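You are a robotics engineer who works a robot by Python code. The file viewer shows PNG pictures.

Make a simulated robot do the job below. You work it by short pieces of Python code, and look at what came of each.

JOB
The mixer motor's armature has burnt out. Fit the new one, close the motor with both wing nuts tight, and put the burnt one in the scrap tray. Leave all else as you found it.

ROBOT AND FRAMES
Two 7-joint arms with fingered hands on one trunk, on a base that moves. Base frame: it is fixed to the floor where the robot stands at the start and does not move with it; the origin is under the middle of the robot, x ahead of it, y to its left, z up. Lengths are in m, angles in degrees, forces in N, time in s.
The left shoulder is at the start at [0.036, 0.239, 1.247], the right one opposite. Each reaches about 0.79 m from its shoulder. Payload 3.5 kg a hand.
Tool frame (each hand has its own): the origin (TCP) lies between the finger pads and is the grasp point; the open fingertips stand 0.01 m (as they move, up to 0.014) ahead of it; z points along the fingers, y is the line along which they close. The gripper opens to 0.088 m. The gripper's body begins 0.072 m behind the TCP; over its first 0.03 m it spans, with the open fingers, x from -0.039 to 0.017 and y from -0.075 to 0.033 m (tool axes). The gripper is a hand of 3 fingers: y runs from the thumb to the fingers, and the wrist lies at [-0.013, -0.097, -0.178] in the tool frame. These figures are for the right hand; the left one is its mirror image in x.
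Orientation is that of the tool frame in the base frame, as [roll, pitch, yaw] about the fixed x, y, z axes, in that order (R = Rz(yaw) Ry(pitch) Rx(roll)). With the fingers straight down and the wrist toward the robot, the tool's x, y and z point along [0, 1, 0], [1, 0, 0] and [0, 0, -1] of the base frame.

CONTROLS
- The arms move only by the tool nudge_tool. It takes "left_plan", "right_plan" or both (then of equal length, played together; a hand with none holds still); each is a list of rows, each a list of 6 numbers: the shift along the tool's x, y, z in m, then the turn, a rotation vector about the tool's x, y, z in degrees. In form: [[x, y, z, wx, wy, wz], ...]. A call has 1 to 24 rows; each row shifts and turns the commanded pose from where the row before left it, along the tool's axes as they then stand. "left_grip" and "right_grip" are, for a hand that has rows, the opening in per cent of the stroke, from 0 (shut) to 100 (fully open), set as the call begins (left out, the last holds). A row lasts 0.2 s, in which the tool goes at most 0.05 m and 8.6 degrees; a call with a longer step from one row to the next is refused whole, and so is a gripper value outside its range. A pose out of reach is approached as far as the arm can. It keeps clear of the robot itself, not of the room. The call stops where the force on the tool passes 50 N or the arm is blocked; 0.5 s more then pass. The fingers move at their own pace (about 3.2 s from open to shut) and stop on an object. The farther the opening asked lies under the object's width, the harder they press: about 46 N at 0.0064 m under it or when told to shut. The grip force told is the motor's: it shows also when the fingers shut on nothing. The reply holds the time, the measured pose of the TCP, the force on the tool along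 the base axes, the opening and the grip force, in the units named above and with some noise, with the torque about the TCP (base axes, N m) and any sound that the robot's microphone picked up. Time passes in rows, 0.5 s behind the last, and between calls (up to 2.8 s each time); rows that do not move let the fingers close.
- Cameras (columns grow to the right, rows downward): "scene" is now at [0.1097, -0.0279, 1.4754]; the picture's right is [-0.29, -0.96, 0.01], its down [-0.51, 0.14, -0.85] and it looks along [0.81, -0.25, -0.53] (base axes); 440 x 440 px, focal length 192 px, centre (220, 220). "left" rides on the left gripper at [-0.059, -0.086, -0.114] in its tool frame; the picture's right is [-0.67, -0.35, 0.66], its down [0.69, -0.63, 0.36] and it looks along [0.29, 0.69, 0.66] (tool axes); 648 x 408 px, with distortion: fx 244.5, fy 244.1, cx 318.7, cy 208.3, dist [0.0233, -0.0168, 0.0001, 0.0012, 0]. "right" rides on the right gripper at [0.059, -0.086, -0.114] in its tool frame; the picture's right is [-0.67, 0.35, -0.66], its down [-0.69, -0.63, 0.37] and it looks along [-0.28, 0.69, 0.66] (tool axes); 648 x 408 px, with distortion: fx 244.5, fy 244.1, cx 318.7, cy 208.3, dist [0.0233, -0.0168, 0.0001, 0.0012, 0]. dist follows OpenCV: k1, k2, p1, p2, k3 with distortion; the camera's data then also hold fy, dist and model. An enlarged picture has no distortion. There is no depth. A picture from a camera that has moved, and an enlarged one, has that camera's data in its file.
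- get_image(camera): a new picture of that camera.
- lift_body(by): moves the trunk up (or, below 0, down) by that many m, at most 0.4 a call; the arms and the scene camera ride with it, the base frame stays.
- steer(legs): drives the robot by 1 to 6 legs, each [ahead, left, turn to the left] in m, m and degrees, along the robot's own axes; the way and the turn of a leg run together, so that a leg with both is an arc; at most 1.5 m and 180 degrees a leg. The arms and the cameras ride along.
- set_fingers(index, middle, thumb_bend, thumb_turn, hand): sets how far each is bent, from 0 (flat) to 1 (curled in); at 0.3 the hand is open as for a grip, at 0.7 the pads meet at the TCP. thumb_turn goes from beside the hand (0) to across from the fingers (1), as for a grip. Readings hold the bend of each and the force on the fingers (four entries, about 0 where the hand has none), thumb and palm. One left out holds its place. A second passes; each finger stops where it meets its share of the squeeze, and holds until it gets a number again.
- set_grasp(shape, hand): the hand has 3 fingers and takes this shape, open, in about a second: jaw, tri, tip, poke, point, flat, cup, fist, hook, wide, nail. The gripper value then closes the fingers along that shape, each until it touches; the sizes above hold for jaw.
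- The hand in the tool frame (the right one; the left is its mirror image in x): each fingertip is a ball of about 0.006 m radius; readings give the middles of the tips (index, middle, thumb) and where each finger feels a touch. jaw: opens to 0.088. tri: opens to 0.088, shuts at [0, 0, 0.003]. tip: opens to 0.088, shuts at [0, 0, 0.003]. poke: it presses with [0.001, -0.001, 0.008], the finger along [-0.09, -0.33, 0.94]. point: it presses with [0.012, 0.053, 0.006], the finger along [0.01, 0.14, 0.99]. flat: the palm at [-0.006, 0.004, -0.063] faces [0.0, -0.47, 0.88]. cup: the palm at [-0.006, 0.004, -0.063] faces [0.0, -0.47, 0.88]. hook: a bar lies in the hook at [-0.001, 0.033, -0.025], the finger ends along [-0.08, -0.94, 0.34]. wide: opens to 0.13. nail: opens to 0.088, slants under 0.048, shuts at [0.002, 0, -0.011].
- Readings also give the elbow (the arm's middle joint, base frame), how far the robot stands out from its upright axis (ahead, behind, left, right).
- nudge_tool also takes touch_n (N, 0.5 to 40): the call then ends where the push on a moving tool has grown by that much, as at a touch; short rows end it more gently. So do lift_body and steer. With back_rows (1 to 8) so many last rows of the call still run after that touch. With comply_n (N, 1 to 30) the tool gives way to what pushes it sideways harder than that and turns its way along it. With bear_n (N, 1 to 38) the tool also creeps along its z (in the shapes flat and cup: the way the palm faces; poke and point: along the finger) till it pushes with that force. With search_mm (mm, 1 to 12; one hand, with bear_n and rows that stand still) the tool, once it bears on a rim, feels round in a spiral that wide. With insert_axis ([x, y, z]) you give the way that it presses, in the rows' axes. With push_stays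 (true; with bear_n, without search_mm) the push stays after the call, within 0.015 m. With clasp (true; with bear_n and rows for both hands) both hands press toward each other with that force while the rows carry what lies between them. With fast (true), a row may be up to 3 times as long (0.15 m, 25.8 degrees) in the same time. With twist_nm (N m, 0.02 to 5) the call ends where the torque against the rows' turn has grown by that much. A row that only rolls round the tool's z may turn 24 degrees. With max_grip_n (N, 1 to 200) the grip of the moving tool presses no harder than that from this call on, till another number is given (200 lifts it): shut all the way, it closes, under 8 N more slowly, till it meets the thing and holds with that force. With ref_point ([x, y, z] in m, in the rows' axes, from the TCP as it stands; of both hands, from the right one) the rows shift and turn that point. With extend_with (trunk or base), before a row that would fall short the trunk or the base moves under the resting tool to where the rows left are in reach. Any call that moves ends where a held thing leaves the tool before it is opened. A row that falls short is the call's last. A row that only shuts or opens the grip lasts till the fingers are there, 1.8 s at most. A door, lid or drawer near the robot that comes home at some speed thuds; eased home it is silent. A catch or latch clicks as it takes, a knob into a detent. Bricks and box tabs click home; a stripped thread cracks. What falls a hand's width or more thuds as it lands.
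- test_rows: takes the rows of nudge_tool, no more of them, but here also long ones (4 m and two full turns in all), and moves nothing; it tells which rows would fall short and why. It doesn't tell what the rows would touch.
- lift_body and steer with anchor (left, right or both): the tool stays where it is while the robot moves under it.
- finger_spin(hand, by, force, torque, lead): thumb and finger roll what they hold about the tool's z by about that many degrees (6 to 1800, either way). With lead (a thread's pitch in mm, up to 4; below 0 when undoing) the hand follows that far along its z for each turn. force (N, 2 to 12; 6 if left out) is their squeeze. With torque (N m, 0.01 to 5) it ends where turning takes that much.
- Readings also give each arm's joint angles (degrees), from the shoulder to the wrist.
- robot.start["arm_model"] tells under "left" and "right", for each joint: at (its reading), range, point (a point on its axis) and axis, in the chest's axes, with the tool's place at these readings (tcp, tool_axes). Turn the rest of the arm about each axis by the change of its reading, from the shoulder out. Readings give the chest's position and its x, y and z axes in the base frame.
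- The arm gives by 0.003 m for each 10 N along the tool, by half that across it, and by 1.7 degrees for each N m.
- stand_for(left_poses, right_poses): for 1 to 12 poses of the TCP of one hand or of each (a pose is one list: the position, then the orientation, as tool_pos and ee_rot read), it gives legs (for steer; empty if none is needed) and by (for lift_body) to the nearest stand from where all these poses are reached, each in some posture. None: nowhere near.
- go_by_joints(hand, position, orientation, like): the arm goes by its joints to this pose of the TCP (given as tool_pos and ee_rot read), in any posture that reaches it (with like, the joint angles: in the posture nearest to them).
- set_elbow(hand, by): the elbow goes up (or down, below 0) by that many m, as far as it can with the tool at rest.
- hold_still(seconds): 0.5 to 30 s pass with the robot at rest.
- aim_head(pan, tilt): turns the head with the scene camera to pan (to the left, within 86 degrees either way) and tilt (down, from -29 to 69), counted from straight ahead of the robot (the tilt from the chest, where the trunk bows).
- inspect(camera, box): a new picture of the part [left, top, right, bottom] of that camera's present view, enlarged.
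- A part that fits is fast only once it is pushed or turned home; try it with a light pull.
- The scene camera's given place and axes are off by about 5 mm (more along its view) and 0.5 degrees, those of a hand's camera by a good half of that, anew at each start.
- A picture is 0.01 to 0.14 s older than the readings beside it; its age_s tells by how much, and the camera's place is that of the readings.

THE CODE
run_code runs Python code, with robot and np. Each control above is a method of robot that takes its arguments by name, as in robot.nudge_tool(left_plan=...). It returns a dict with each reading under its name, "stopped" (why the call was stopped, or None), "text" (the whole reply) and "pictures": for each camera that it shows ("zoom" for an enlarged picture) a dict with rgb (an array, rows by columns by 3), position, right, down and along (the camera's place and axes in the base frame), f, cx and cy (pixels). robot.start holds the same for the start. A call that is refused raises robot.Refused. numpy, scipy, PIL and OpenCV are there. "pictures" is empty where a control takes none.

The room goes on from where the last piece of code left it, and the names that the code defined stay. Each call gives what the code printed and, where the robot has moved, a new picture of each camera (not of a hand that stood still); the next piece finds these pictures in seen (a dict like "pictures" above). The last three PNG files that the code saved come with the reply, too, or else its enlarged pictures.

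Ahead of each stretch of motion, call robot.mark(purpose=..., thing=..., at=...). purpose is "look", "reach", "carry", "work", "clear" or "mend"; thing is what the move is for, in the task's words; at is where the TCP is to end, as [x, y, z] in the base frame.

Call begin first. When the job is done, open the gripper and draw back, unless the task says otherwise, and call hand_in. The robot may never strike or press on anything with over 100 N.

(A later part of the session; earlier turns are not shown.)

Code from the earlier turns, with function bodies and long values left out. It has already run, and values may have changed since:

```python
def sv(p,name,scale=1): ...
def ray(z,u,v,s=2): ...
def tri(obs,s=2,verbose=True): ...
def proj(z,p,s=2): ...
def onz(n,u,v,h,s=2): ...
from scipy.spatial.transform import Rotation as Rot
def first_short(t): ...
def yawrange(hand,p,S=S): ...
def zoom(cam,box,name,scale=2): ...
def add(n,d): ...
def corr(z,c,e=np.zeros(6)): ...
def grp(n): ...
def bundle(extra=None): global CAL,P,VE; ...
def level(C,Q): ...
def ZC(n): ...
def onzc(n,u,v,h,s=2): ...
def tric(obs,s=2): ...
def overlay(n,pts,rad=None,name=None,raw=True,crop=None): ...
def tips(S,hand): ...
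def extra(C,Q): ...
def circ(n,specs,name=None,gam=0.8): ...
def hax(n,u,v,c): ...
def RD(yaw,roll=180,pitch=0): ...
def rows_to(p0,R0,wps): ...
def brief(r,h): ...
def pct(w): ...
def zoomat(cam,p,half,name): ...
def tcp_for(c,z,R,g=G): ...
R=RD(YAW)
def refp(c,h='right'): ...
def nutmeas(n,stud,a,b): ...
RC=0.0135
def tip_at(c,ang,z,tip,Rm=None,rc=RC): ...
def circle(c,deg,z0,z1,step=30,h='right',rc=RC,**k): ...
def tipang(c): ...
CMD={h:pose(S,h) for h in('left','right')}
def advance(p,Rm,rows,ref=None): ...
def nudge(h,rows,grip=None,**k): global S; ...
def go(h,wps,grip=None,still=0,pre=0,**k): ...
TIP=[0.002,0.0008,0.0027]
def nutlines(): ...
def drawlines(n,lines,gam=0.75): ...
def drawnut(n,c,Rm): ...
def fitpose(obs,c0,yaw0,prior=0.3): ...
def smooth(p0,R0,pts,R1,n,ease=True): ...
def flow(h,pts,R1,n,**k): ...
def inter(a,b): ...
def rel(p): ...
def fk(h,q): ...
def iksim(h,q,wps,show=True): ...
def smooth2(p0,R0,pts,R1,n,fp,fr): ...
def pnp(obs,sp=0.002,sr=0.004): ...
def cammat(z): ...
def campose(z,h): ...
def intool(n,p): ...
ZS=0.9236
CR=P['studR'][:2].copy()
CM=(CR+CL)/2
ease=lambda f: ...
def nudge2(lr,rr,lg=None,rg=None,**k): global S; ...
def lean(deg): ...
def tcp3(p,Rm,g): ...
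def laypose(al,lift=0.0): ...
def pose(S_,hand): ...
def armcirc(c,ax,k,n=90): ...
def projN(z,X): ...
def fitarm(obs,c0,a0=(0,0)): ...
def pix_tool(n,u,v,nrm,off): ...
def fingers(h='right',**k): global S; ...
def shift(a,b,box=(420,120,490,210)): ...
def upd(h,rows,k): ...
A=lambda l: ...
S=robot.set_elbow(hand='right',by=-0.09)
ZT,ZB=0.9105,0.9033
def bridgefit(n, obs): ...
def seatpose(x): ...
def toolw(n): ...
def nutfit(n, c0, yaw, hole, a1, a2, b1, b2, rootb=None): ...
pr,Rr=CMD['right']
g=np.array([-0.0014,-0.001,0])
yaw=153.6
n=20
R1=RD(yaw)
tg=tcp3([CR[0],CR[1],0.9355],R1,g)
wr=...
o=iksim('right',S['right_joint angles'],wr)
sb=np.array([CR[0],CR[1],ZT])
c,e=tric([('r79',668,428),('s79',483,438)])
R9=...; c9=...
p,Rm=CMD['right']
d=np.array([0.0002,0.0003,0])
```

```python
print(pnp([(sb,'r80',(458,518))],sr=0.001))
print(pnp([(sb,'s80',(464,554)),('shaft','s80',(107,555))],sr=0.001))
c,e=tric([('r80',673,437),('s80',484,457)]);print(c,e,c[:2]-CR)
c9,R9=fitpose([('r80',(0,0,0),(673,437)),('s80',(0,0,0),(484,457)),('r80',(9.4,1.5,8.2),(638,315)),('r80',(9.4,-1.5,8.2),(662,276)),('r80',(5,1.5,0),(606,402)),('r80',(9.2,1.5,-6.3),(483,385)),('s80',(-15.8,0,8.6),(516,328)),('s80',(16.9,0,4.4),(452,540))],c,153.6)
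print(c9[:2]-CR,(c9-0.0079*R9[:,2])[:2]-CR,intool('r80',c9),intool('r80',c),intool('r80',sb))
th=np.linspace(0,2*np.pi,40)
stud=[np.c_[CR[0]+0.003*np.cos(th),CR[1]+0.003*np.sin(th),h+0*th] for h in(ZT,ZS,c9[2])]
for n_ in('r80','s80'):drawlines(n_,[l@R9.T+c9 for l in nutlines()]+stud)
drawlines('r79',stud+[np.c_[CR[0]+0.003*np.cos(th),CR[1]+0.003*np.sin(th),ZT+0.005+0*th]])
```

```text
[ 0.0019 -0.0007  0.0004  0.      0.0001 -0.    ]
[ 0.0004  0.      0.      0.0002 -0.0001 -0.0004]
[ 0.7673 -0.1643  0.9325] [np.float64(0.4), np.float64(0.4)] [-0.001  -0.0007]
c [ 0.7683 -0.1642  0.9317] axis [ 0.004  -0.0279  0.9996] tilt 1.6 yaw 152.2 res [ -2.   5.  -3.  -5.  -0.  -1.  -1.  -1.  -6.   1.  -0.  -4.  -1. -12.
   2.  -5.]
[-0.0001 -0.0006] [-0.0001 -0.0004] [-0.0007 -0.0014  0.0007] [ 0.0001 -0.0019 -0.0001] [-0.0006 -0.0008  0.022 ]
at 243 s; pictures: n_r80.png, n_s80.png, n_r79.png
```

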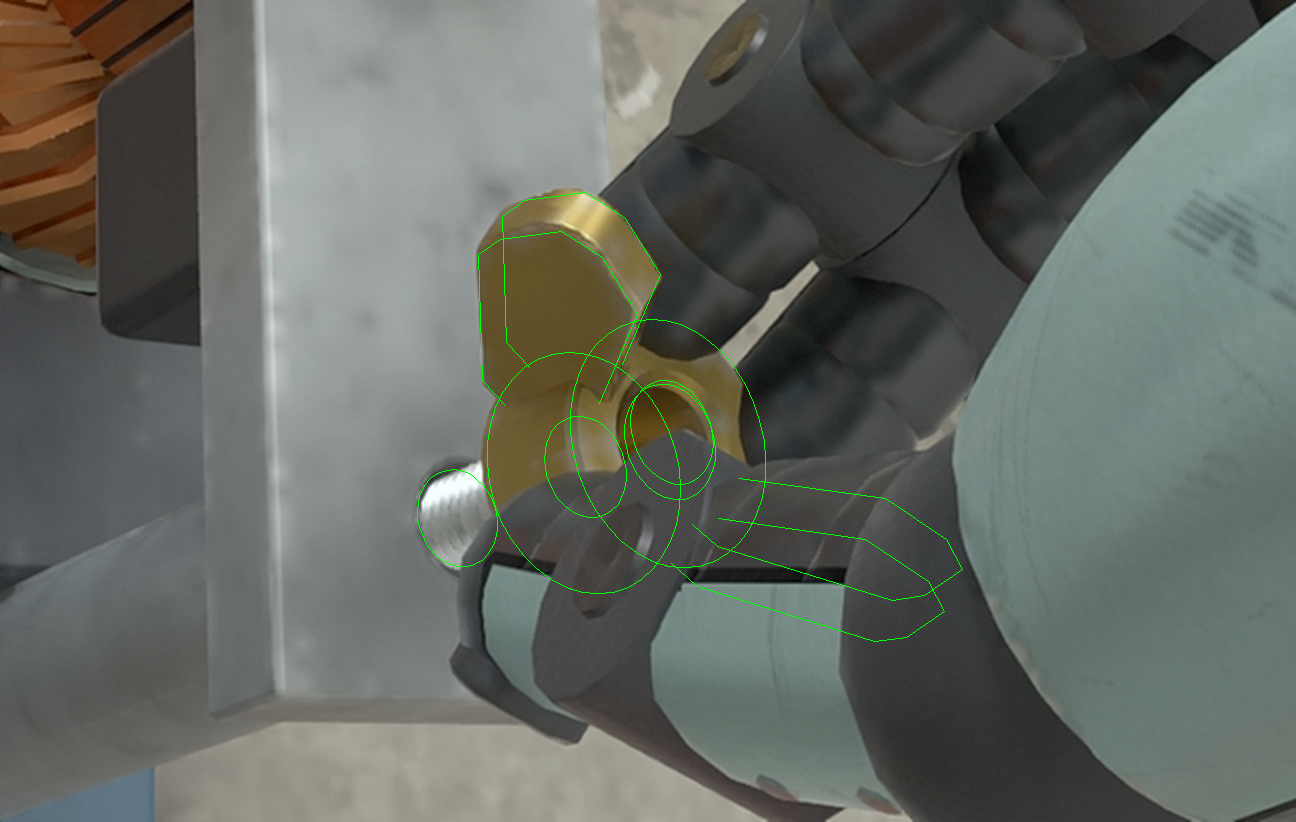

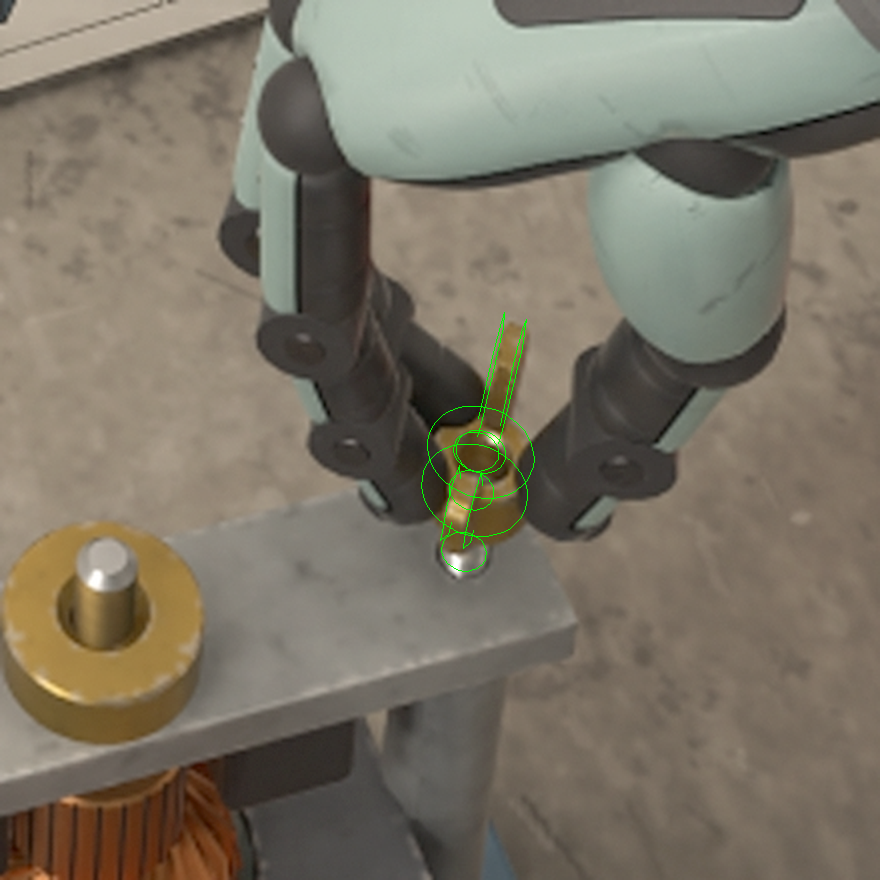

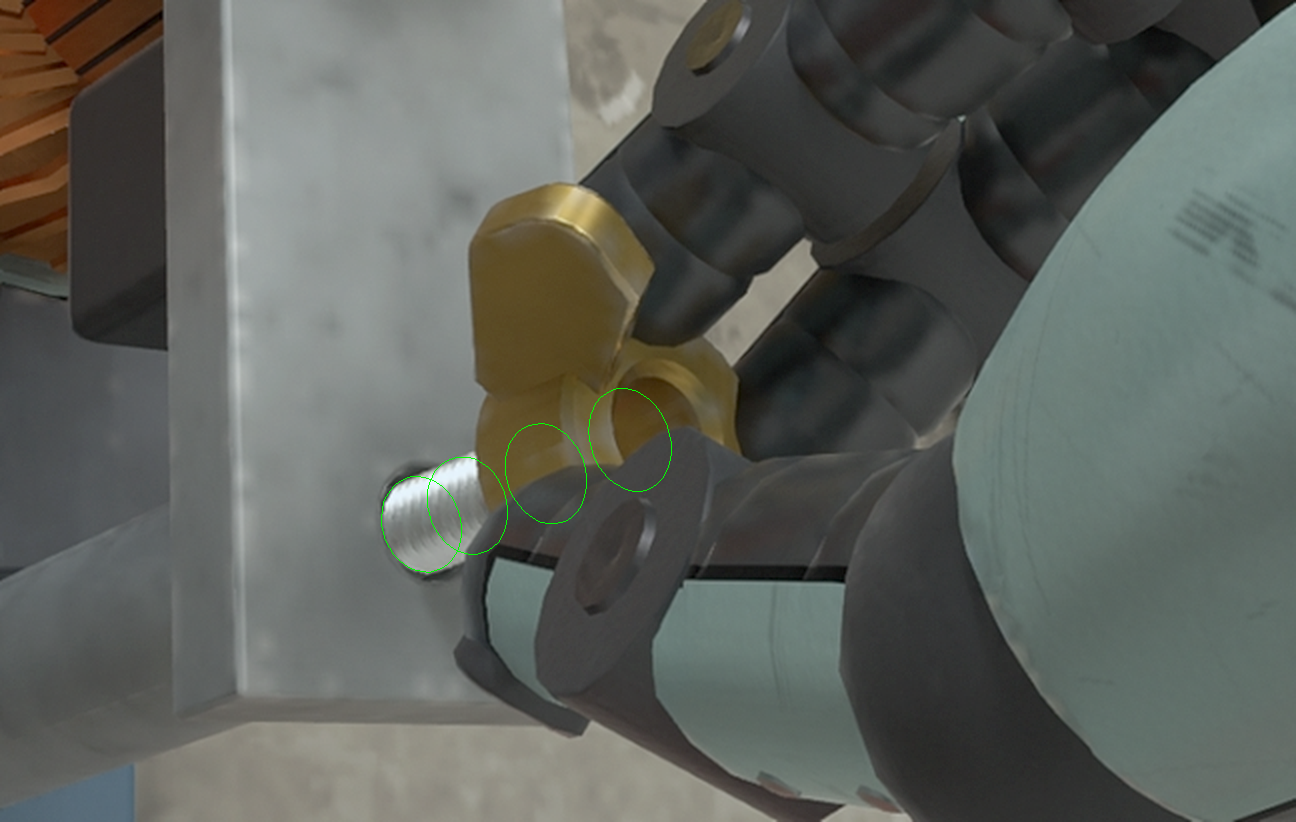

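```python
p,Rm=CMD['right'];d=np.array([0.0008,0.0007,0])
go('right',[(p+d,Rm,1),(p+d+[0,0,-0.002],Rm,2),(p+d+[0,0,-0.013],Rm,8)],touch_n=3)
zoom('right',[270,215,342,287],'r81');zoomat('scene',[CR[0],CR[1],0.925],18,'s81')
```

```text
t 245.2 stopped stopped in row 9 (right hand): the force on the tool changed by as much as was asked; the commanded pose now lies on the row's line, as far along as the tool got | pos [0.7695, -0.1626, 0.9241] [-179.9, -0.2, 153.5] F [0.6, 1.6, -1.2] T [0.02, -0.01, -0.03] open 0.0038 gf 7.8 ff [8.6, 4.3, 0.0, 0.1, 7.5, 0.0] tips [[0.0044, 0.0076, 0.0026], [-0.0087, 0.0063, 0.0038], [0.0001, -0.0127, 0.003]] elbow [0.493, -0.3918, 1.0326] q [24.2, 37.6, -14.4, 100.4, 88.5, -90.6, -2.0]
   * right_touch: [[0.0018, 0.0051, 0.0037], [-0.0051, 0.003, 0.0035], [-0.0003, -0.0072, 0.0036]]
   * right joints allow a turn about the tool's z of: [130.0, -230.0]
   * stops so far: 1
   * stopped in row 9 (right hand): the force on the tool changed by as much as was asked; the commanded pose now lies on the row's line, as far along as the tool got
   dev mm [1.8 0.8 5.3] deg [-0.   0.1 -0.1] campose [ 0.7694 -0.1619  0.9235]
r81 (411, 648, 3) 1395.5
s81 (440, 440, 3) 2345.3
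at 245 s; pictures: scene, right, r81.png, s81.png
```

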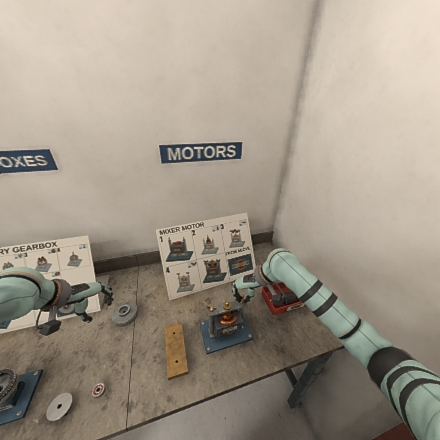

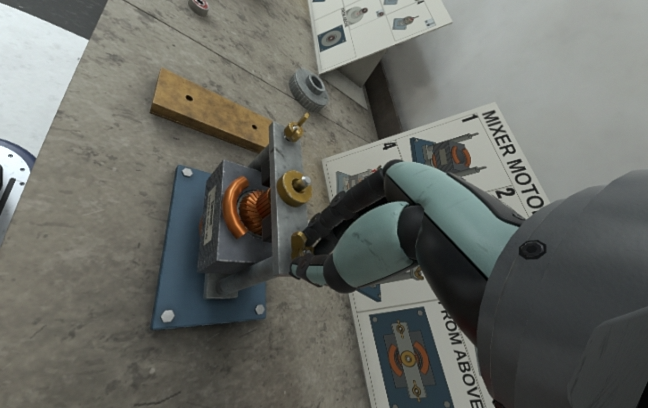

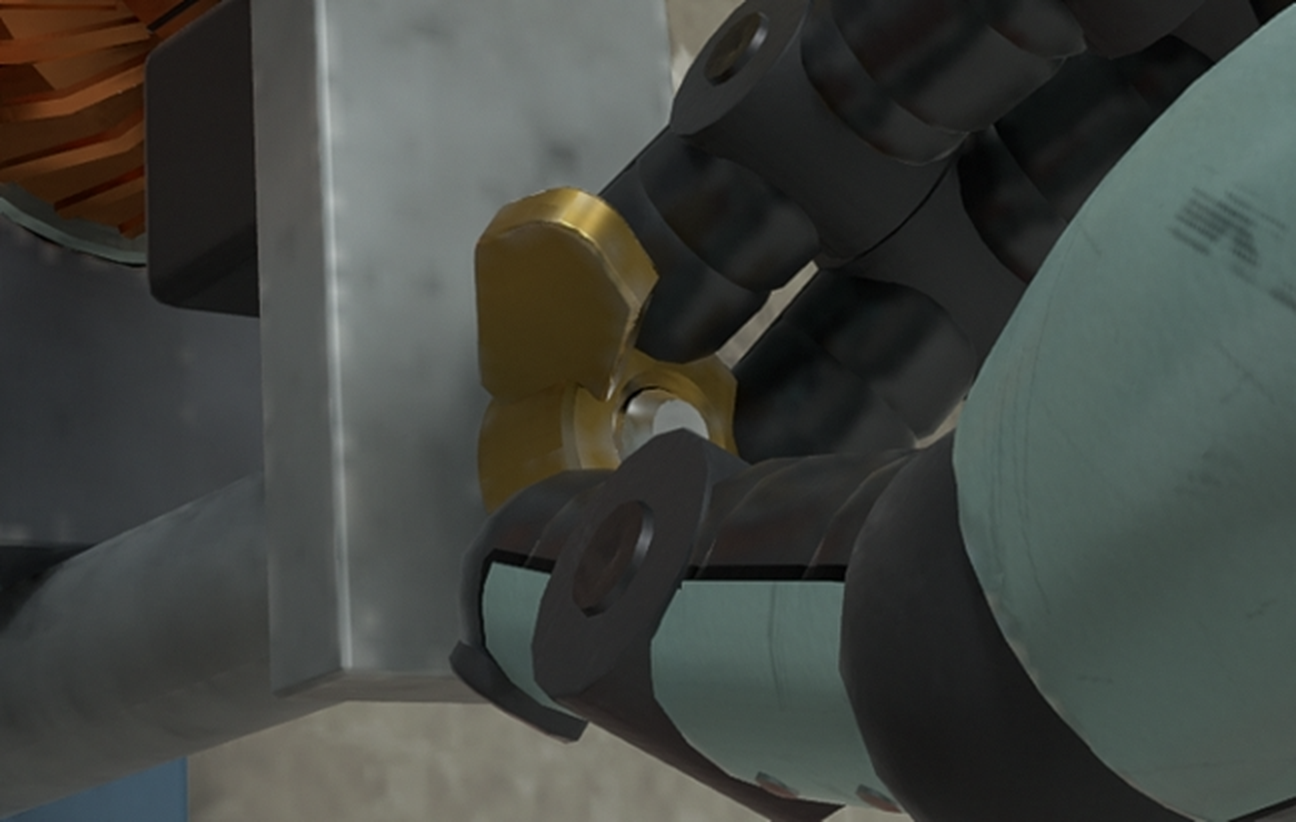

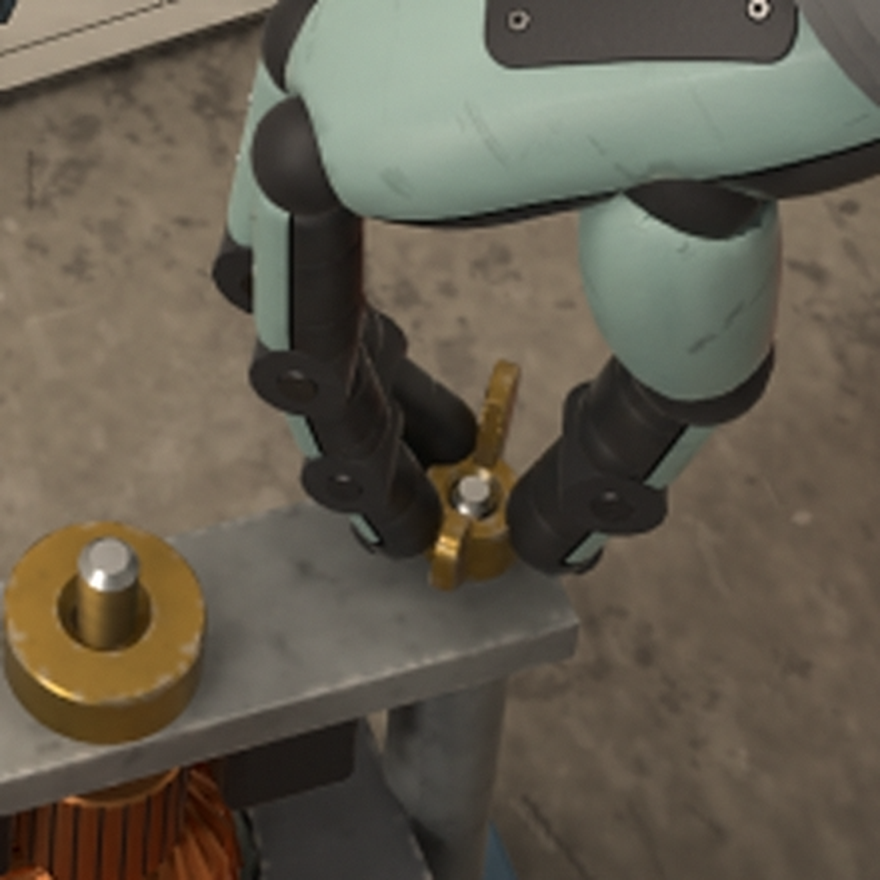

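```python
g=pix_tool('r81',680,433,[0,0,1],-0.0002);print(g)
rp=[float(g[0]),float(g[1]),0.0]
robot.mark(purpose='work',thing='second wing nut',at=[float(CR[0]),float(CR[1]),0.922])
nudge('right',[[0,0,0.0007,0,0,10]]+[[0,0,0.00015,0,0,18]]*4+[[0,0,0.0001,0,0,8]],ref_point=rp,twist_nm=0.2)
zoom('right',[270,215,342,287],'r82');zoomat('scene',[CR[0],CR[1],0.925],18,'s82')
print(TIP,RC)
```

```text
[-0.0005 -0.0012 -0.0002]
t 246.9 stopped None | pos [0.769, -0.1632, 0.922] [-179.7, 0.1, 63.6] F [1.2, 1.7, -0.9] T [-0.01, -0.01, 0.02] open 0.0073 gf 8.0 ff [7.9, 2.4, 0.0, 0.0, 7.4, 0.0] tips [[0.0056, 0.0075, 0.0021], [-0.0086, 0.0077, 0.0039], [-0.0014, -0.0113, 0.0022]] elbow [0.4611, -0.2712, 0.9696] q [20.7, 10.7, -14.2, 110.1, 30.1, -126.2, 93.1]
   * right_touch: [[0.0036, 0.0042, 0.0031], [-0.006, 0.0031, 0.0036], [-0.0003, -0.0078, 0.0023]]
   * right joints allow a turn about the tool's z of: [40.0, -320.0]
   * stops so far: 1
   dev mm [ 0.5 -0.7 -0.3] deg [-0.  -0.2  0.1] campose [ 0.7712 -0.1639  0.9218]
r82 (411, 648, 3) 1395.5
s82 (440, 440, 3) 2345.3
[0.002, 0.0008, 0.0027] 0.0135
at 247 s; pictures: scene, right, r82.png, s82.png
```

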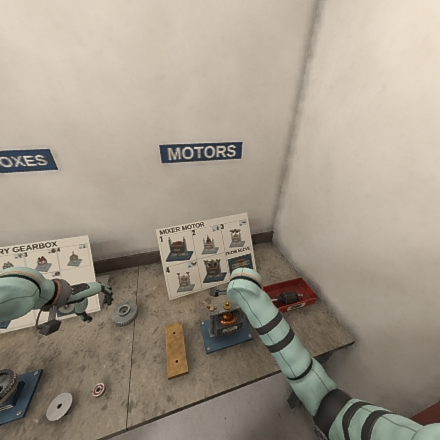

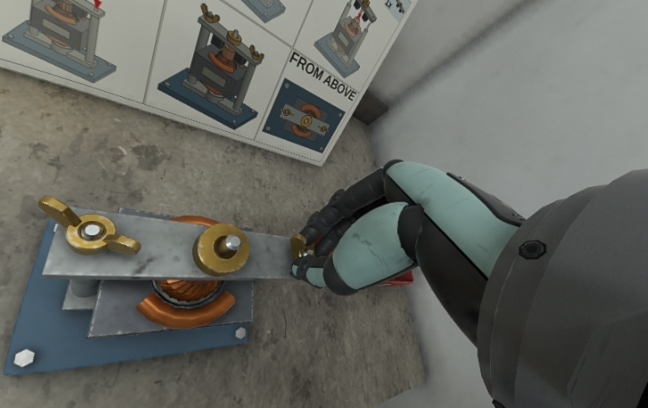

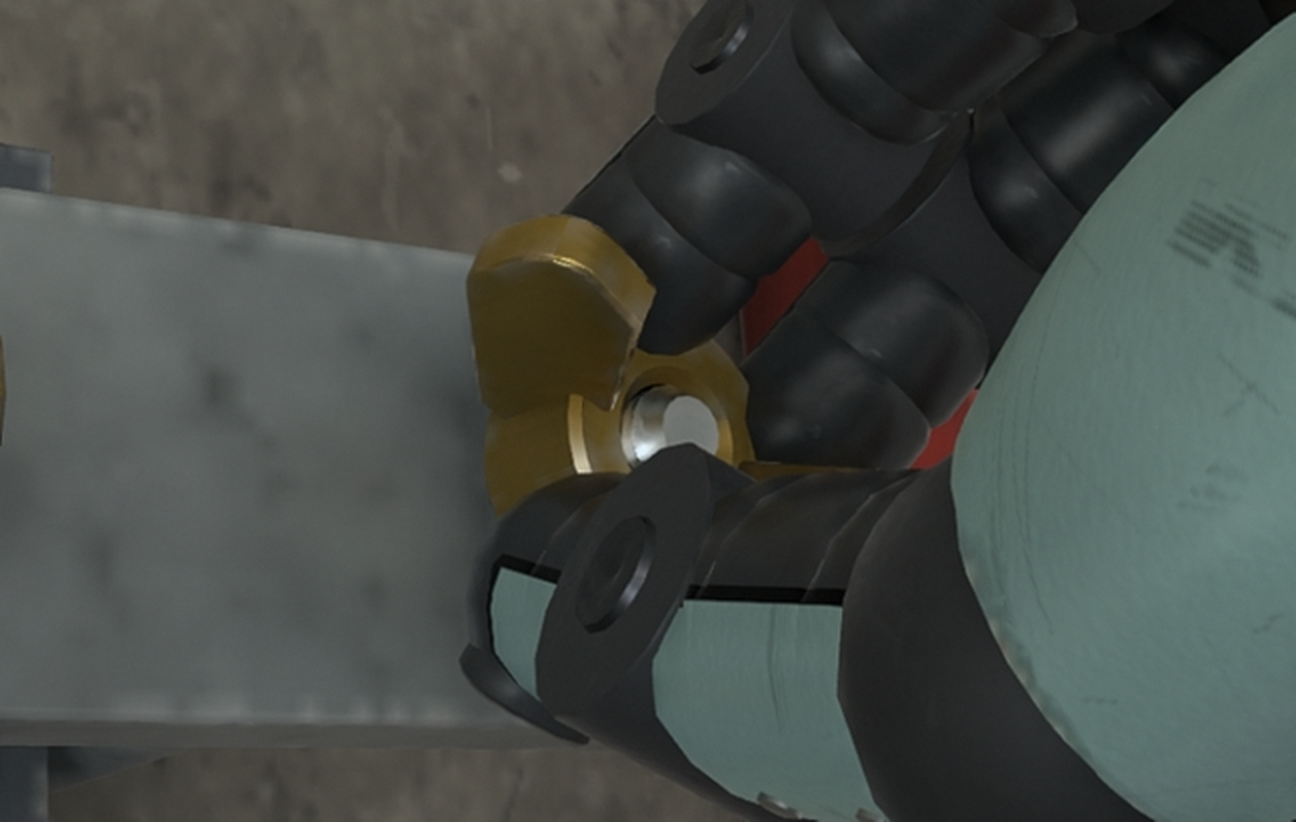

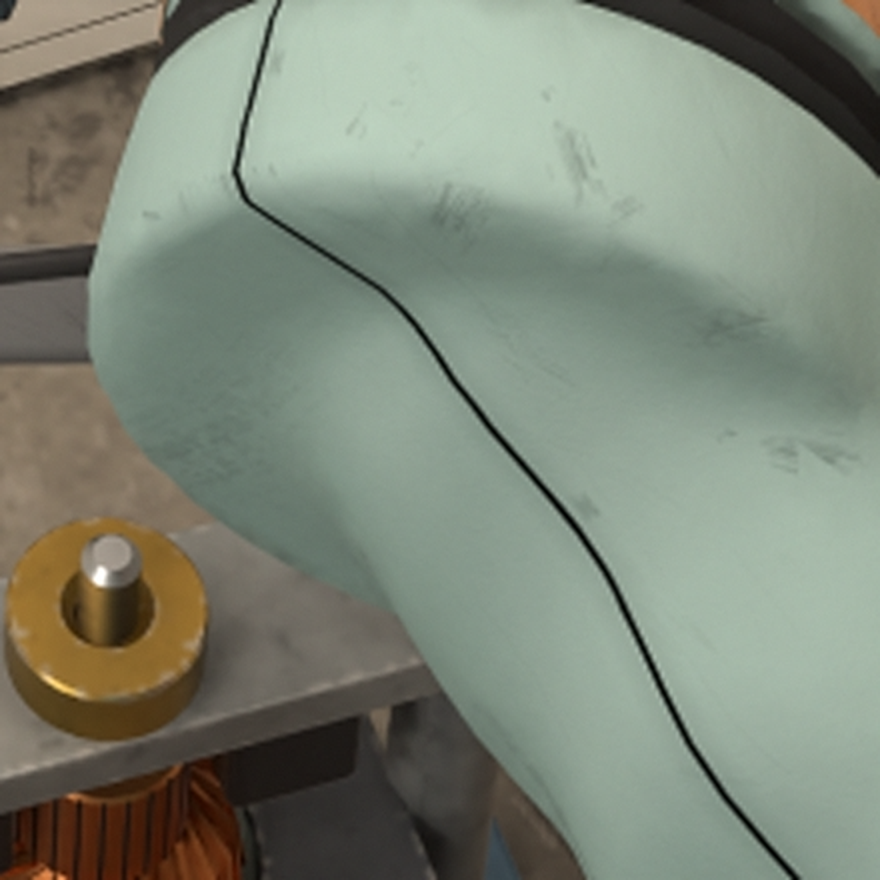

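```python
pr,Rr=CMD['right']
up=tip_at(CR,-15,0.951,TIP,rc=0.0145)
robot.mark(purpose='reach',thing='second wing nut',at=[float(v) for v in tip_at(CR,-15,0.9235,TIP,rc=0.0135)])
go('right',[(pr+[0,0,0.008],Rr,1),(pr+[0,0,0.02],Rr,1),(up,R,5)],grip=pct(0.02),pre=2)
S=robot.set_grasp(shape='poke',hand='right');brief(S,'right')
zoomat('right',[CR[0],CR[1],ZS],36,'r83');zoomat('scene',[CM[0],CM[1],0.915],30,'s83')
```

```text
t 249.9 stopped None | pos [0.7804, -0.1698, 0.9545] [179.8, 0.2, 98.7] F [-0.1, -0.1, 0.3] T [-0.01, 0.02, 0.02] open 0.0207 gf 0.0 ff [0.1, 0.0, 0.0, 0.0, 0.0, 0.1] tips [[0.005, 0.0157, 0.0026], [-0.0097, 0.0164, 0.0032], [-0.0001, -0.0174, 0.0017]] elbow [0.4843, -0.3553, 1.003] q [22.4, 28.1, -13.9, 114.5, 53.1, -108.6, 62.8]
   * right joints allow a turn about the tool's z of: [80.0, -290.0]
   * stops so far: 1
   dev mm [-1.  -0.   0.3] deg [-0.1 -0.3 -0. ] campose [ 0.7809 -0.1695  0.954 ]
t 251.5 stopped None | pos [0.7802, -0.1701, 0.955] [179.9, 0.1, 98.5] F [-0.4, -0.1, -0.3] T [-0.01, 0.0, 0.01] open 0.0001 gf 0.0 ff [0.0, 0.0, 0.0, 0.0, 0.0, 0.0] tips [[0.0022, 0.0024, 0.0031], [-0.0087, -0.0034, -0.0351], [0.0115, 0.0016, -0.0322]] elbow [0.4828, -0.3526, 1.002] q [22.4, 28.2, -13.7, 114.6, 53.2, -108.7, 62.9]
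   * stops so far: 1
r83 (411, 648, 3) 1399.0
s83 (440, 440, 3) 1407.2
at 251 s; pictures: scene, right, r83.png, s83.png
```

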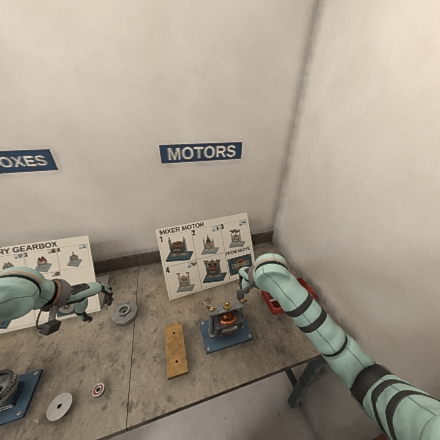

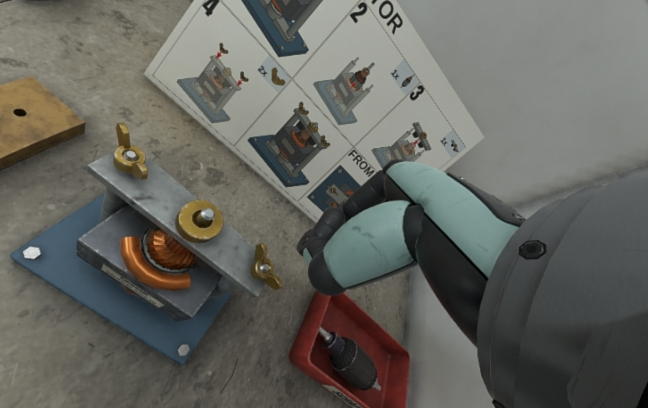

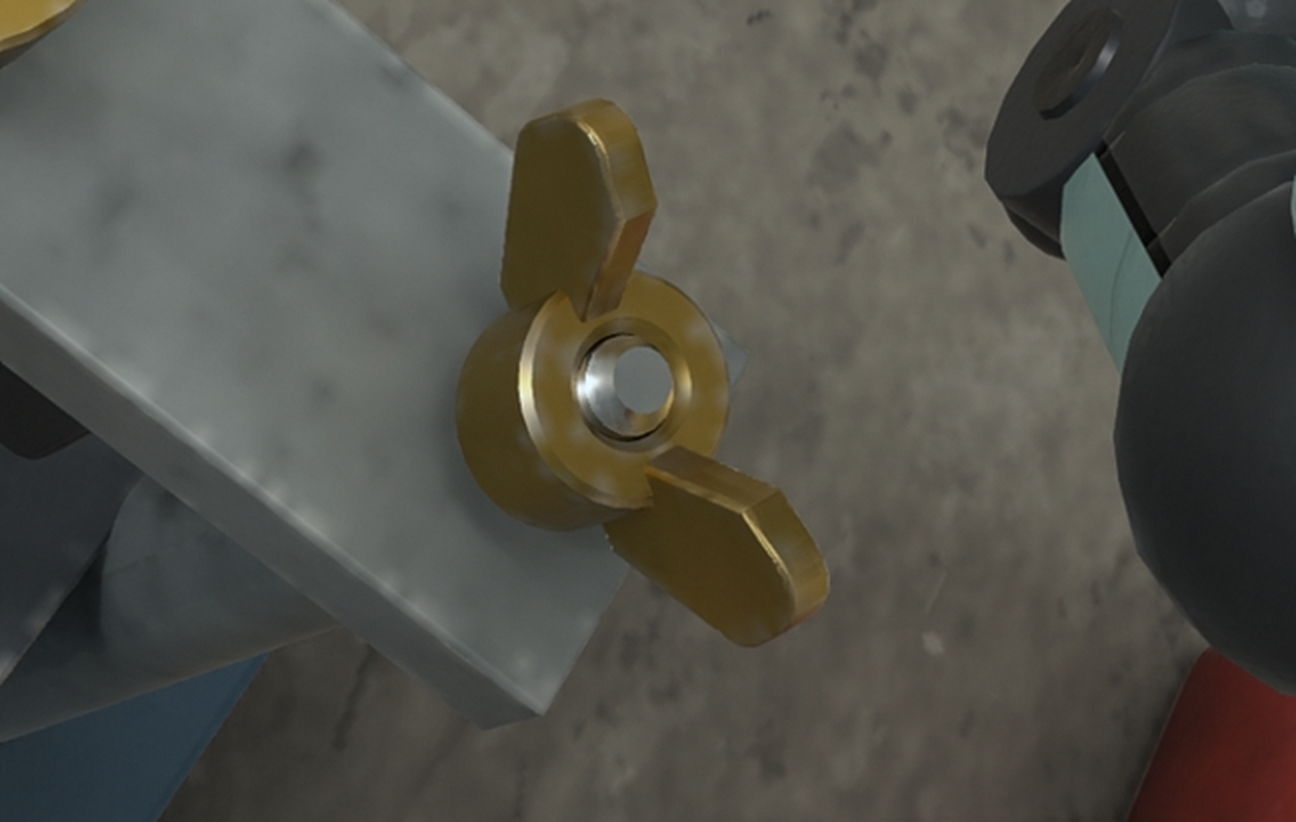

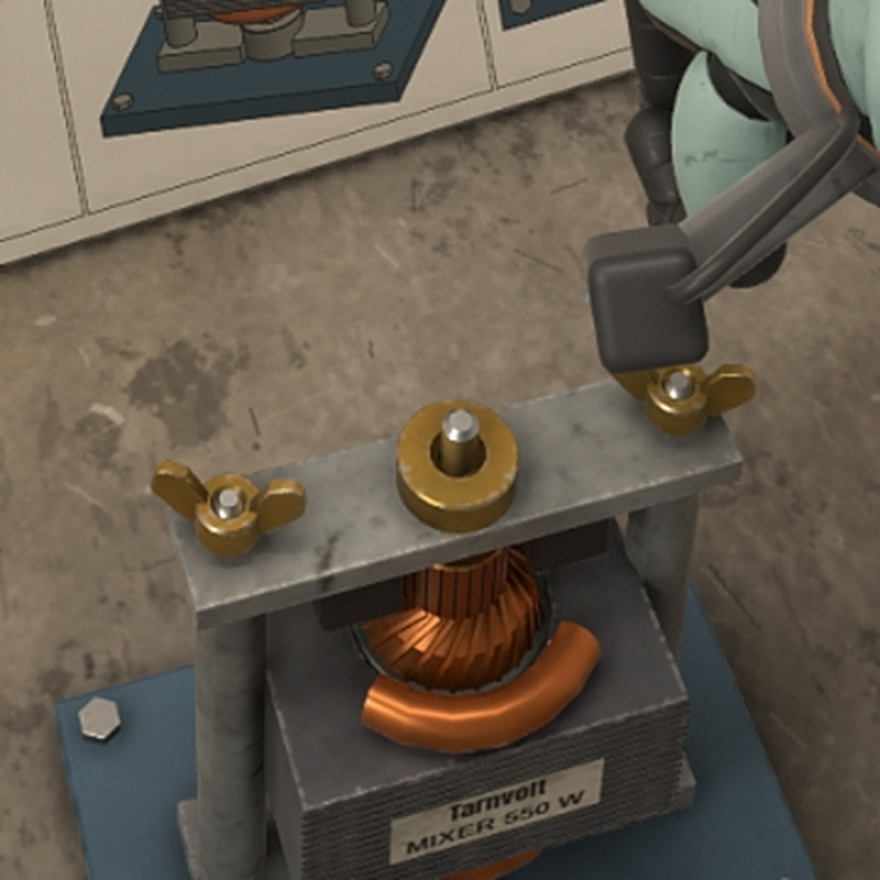

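```python
m=nutmeas('r83',(643,380),(600,313),(660,458));print(m)
h0=m[1]
go('right',[(tip_at(CR,-15,0.935,TIP,rc=0.0145),R,2),(tip_at(CR,-20,h0+0.0009,TIP,rc=0.014),R,2)])
print(tips(S,'right')[0])
robot.mark(purpose='work',thing='second wing nut',at=[float(v) for v in tip_at(CR,0,0.9195,TIP,rc=0.013)])
circle(CR,-700,h0+0.0009,h0+0.0009-0.0018,rc=0.013,touch_n=8)
zoomat('right',[CR[0],CR[1],ZS],36,'r84');zoomat('scene',[CM[0],CM[1],0.915],30,'s84')
```

```text
(array([ 0.7685, -0.1628,  0.9236]), np.float64(0.9221), array([-0., -0.]), np.float64(68.39527257659601))
t 252.7 stopped None | pos [0.7802, -0.1705, 0.9255] [179.9, 0.2, 98.5] F [-0.3, 0.0, -0.1] T [0.02, -0.02, 0.02] open 0.0001 gf 0.0 ff [0.0, 0.0, 0.0, 0.0, 0.1, 0.0] tips [[0.0024, 0.0004, 0.0032], [-0.008, -0.0034, -0.0387], [0.0058, -0.002, -0.0341]] elbow [0.4694, -0.3573, 0.9962] q [20.0, 28.2, -15.7, 112.0, 48.4, -101.5, 59.9]
   * right joints allow a turn about the tool's z of: [80.0, -290.0]
   * stops so far: 1
   dev mm [-0.5  0.3 -0.9] deg [-0.2 -0.1  0.2] campose [ 0.7806 -0.1701  0.9248]
[ 0.7806 -0.1677  0.9216]
t 256.7 stopped stopped in row 13 (right hand): the force on the tool changed by as much as was asked; the commanded pose now lies on the row's line, as far along as the tool got | pos [0.7802, -0.1671, 0.9257] [-179.9, -0.1, 98.6] F [-0.1, -0.4, 0.0] T [0.0, -0.01, 0.02] open 0.0001 gf 0.1 ff [0.1, 0.1, 0.1, 0.0, 0.0, 0.1] tips [[0.0005, 0.0039, 0.0045], [-0.008, -0.0034, -0.0387], [0.0055, -0.003, -0.0351]] elbow [0.4729, -0.3541, 0.996] q [20.3, 27.6, -16.0, 112.0, 48.2, -102.1, 60.3]
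   * right joints allow a turn about the tool's z of: [80.0, -290.0]
   * stops so far: 1
   * stopped in row 13 (right hand): the force on the tool changed by as much as was asked; the commanded pose now lies on the row's line, as far along as the tool got
   dev mm [-1.3 -0.4  0.6] deg [-0.1  0.  -0. ] campose [ 0.7796 -0.1658  0.9245]
tip r 0.0151 ang -4.2 z 0.92
r84 (411, 648, 3) 1397.2
s84 (440, 440, 3) 1407.2
at 257 s; pictures: scene, right, r84.png, s84.png
```

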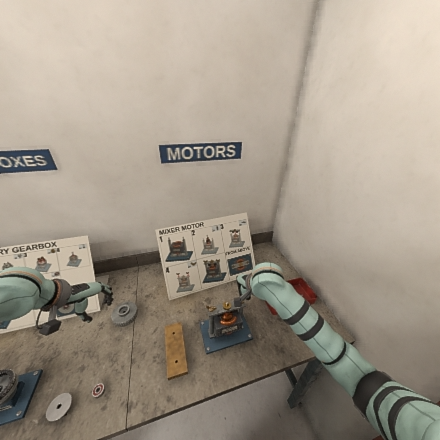

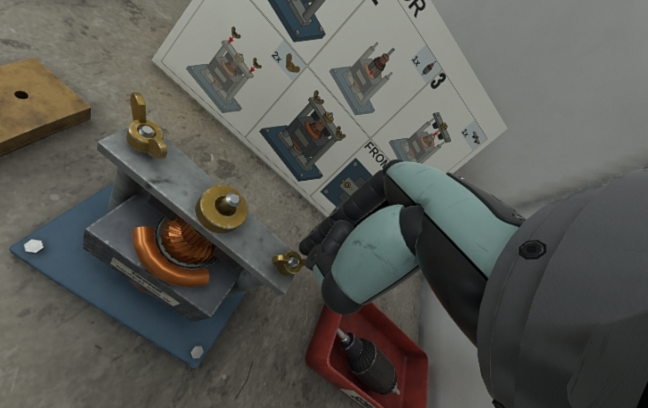

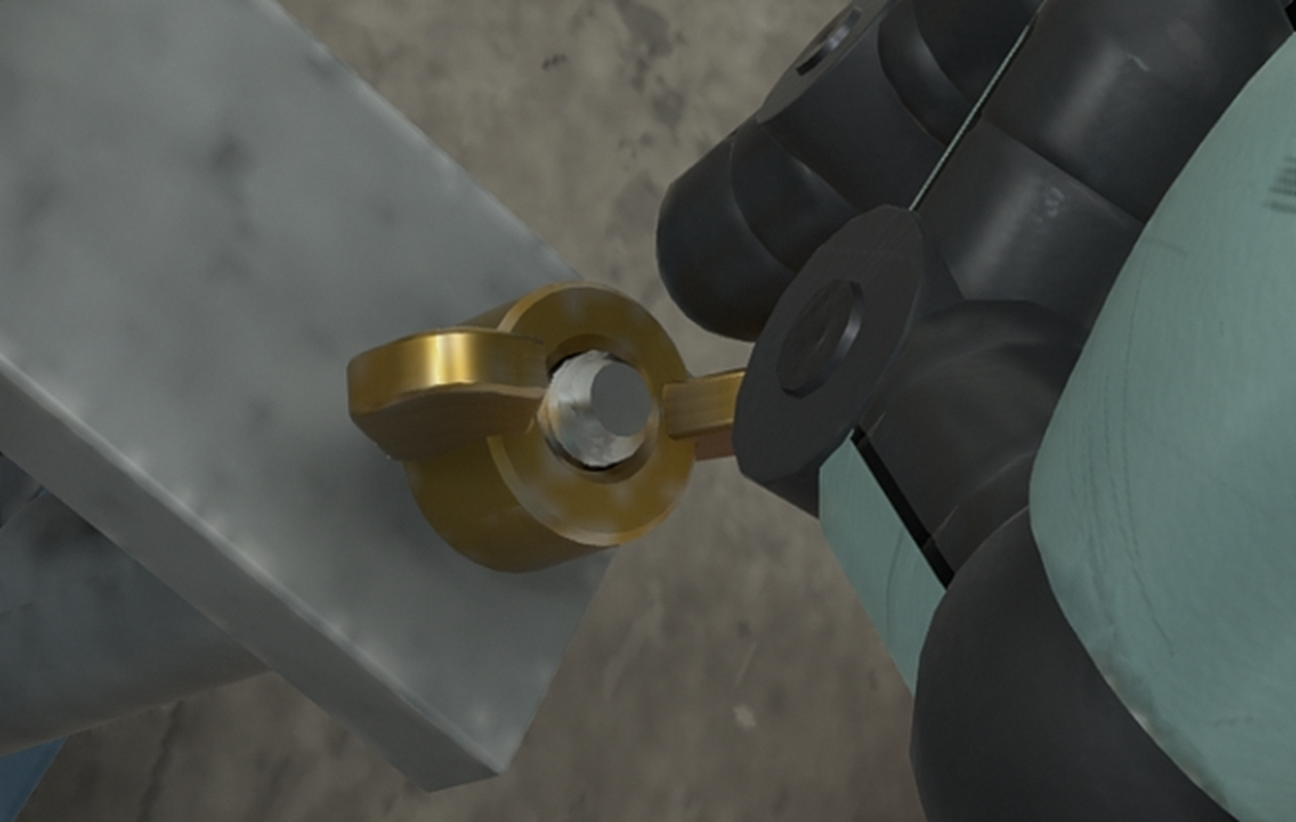

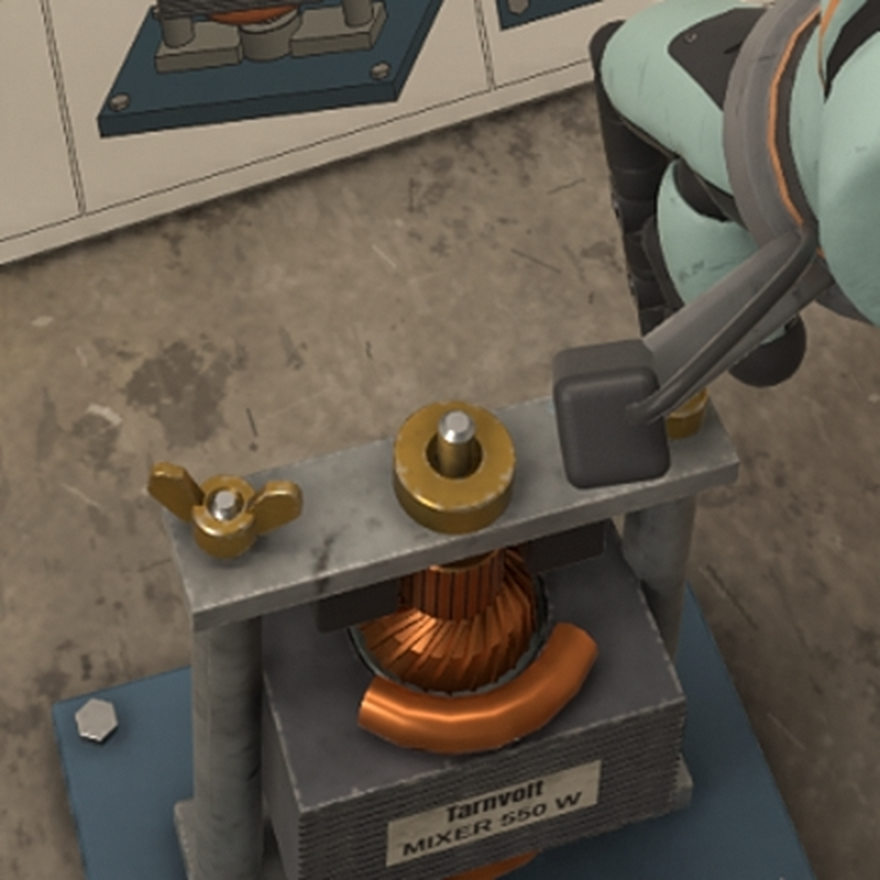

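```python
c=onzc('r84',620,397,ZS);print(c)
print(hax('r84',598,408,c))
hh=hax('r84',598,408,c)[0]
d=onzc('r84',668,411,hh)-c;ang=np.degrees(np.arctan2(d[1],d[0]));print(ang,np.linalg.norm(d[:2]))
drawnut('r84',np.array([c[0],c[1],hh]),Rot.from_euler('z',ang,degrees=True).as_matrix())
print(S['text'])
```

```text
[ 0.7676 -0.1629  0.9236]
(np.float64(0.9215), array([-0.0001, -0.0001]))
-46.22175363281995 0.004813651644799492
time_s: 256.7
left_tool_pos: [0.7386, 0.2399, 0.9966]
left_ee_rot: [179.6, -0.3, 55.2]
left_force: [0.4, 0.5, -0.4]
left_torque: [0.0, 0.0, 0.0]
left_opening: 0.0392
left_grip_force: 0.0
left_shape: jaw
left_bend: [0.52, 0.52, 0.52, 1.0]
left_finger forces: [0.1, 0.0, 0.0, 0.0, 0.0, 0.0]
left_fingertips: [[-0.0047, 0.0259, 0.0034], [0.01, 0.0262, 0.0033], [-0.0006, -0.0264, 0.0026]]
left_joint angles: [72.9, 70.2, -80.9, 107.8, 86.6, -42.6, 28.3]
left_elbow: [0.4514, 0.4815, 1.2595]
right_tool_pos: [0.7802, -0.1671, 0.9257]
right_ee_rot: [-179.9, -0.1, 98.6]
right_force: [-0.1, -0.4, 0.0]
right_torque: [0.0, -0.01, 0.02]
right_opening: 0.0001
right_grip_force: 0.1
right_shape: poke
right_bend: [0.67, 0.93, 1.0, 1.0]
right_finger forces: [0.1, 0.1, 0.1, 0.0, 0.0, 0.1]
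right_fingertips: [[0.0005, 0.0039, 0.0045], [-0.008, -0.0034, -0.0387], [0.0055, -0.003, -0.0351]]
right_joint angles: [20.3, 27.6, -16.0, 112.0, 48.2, -102.1, 60.3]
right_elbow: [0.4729, -0.3541, 0.996]
right joints allow a turn about the tool's z of: [80.0, -290.0]
trunk travel left (down, up): [-0.321, 0.133]
robot x, y, heading: [0.2748, -0.0179, 7.8]
stands out: [0.546, 0.258, 0.538, 0.436]
chest position: [0.2636, -0.0161, 1.2454]
chest axes: [[0.9893, 0.1365, -0.0515], [-0.1367, 0.9906, 0.0003], [0.0511, 0.0067, 0.9987]]
head pan, tilt: [-16.8, 29.2]
stops so far: 1
stopped in row 13 (right hand): the force on the tool changed by as much as was asked; the commanded pose now lies on the row's line, as far along as the tool got
at 257 s; pictures: n_r84.png
```

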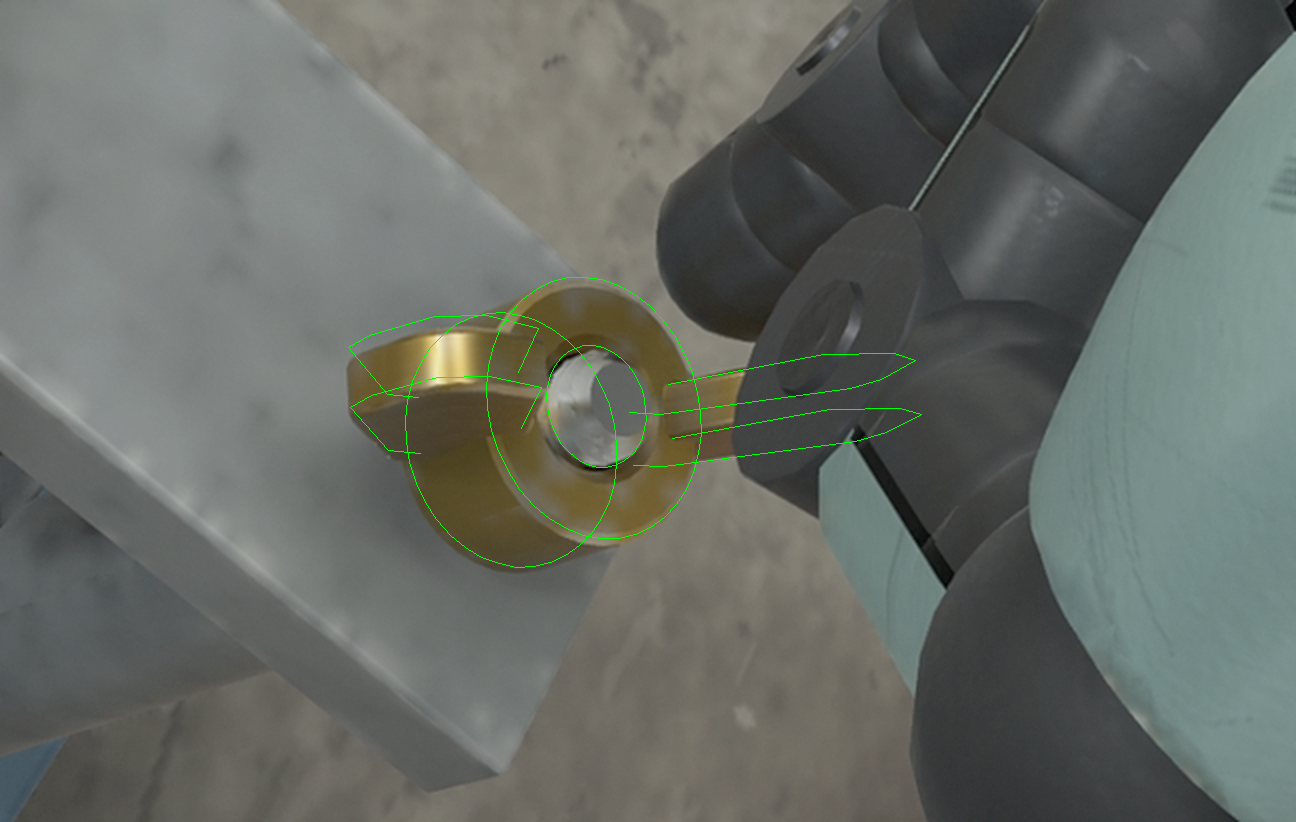

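```python
circle(CR,-716,0.9224,0.9224-0.0019,rc=0.0134,touch_n=9)
zoomat('right',[CR[0],CR[1],ZS],36,'r85')
```

```text
t 259.0 stopped stopped in row 7 (right hand): the force on the tool changed by as much as was asked; the commanded pose now lies on the row's line, as far along as the tool got | pos [0.7596, -0.1747, 0.9251] [179.9, 0.2, 98.4] F [0.2, -0.5, -0.3] T [-0.01, -0.01, 0.02] open 0.0001 gf 0.1 ff [0.2, 0.0, 0.1, 0.1, 0.0, 0.1] tips [[0.0028, -0.0019, 0.0021], [-0.008, -0.0034, -0.0387], [0.0055, -0.003, -0.0351]] elbow [0.454, -0.365, 0.9908] q [16.8, 28.4, -15.3, 116.7, 48.6, -103.9, 61.4]
   * right joints allow a turn about the tool's z of: [70.0, -290.0]
   * stops so far: 1
   * stopped in row 7 (right hand): the force on the tool changed by as much as was asked; the commanded pose now lies on the row's line, as far along as the tool got
   dev mm [-20.7  -9.3   2.7] deg [-0.1 -0.3  0.3] campose [ 0.7606 -0.1751  0.9259]
tip r 0.0135 ang -138.2 z 0.9238
r85 (411, 648, 3) 1393.8
at 259 s; pictures: scene, right, r85.png
```

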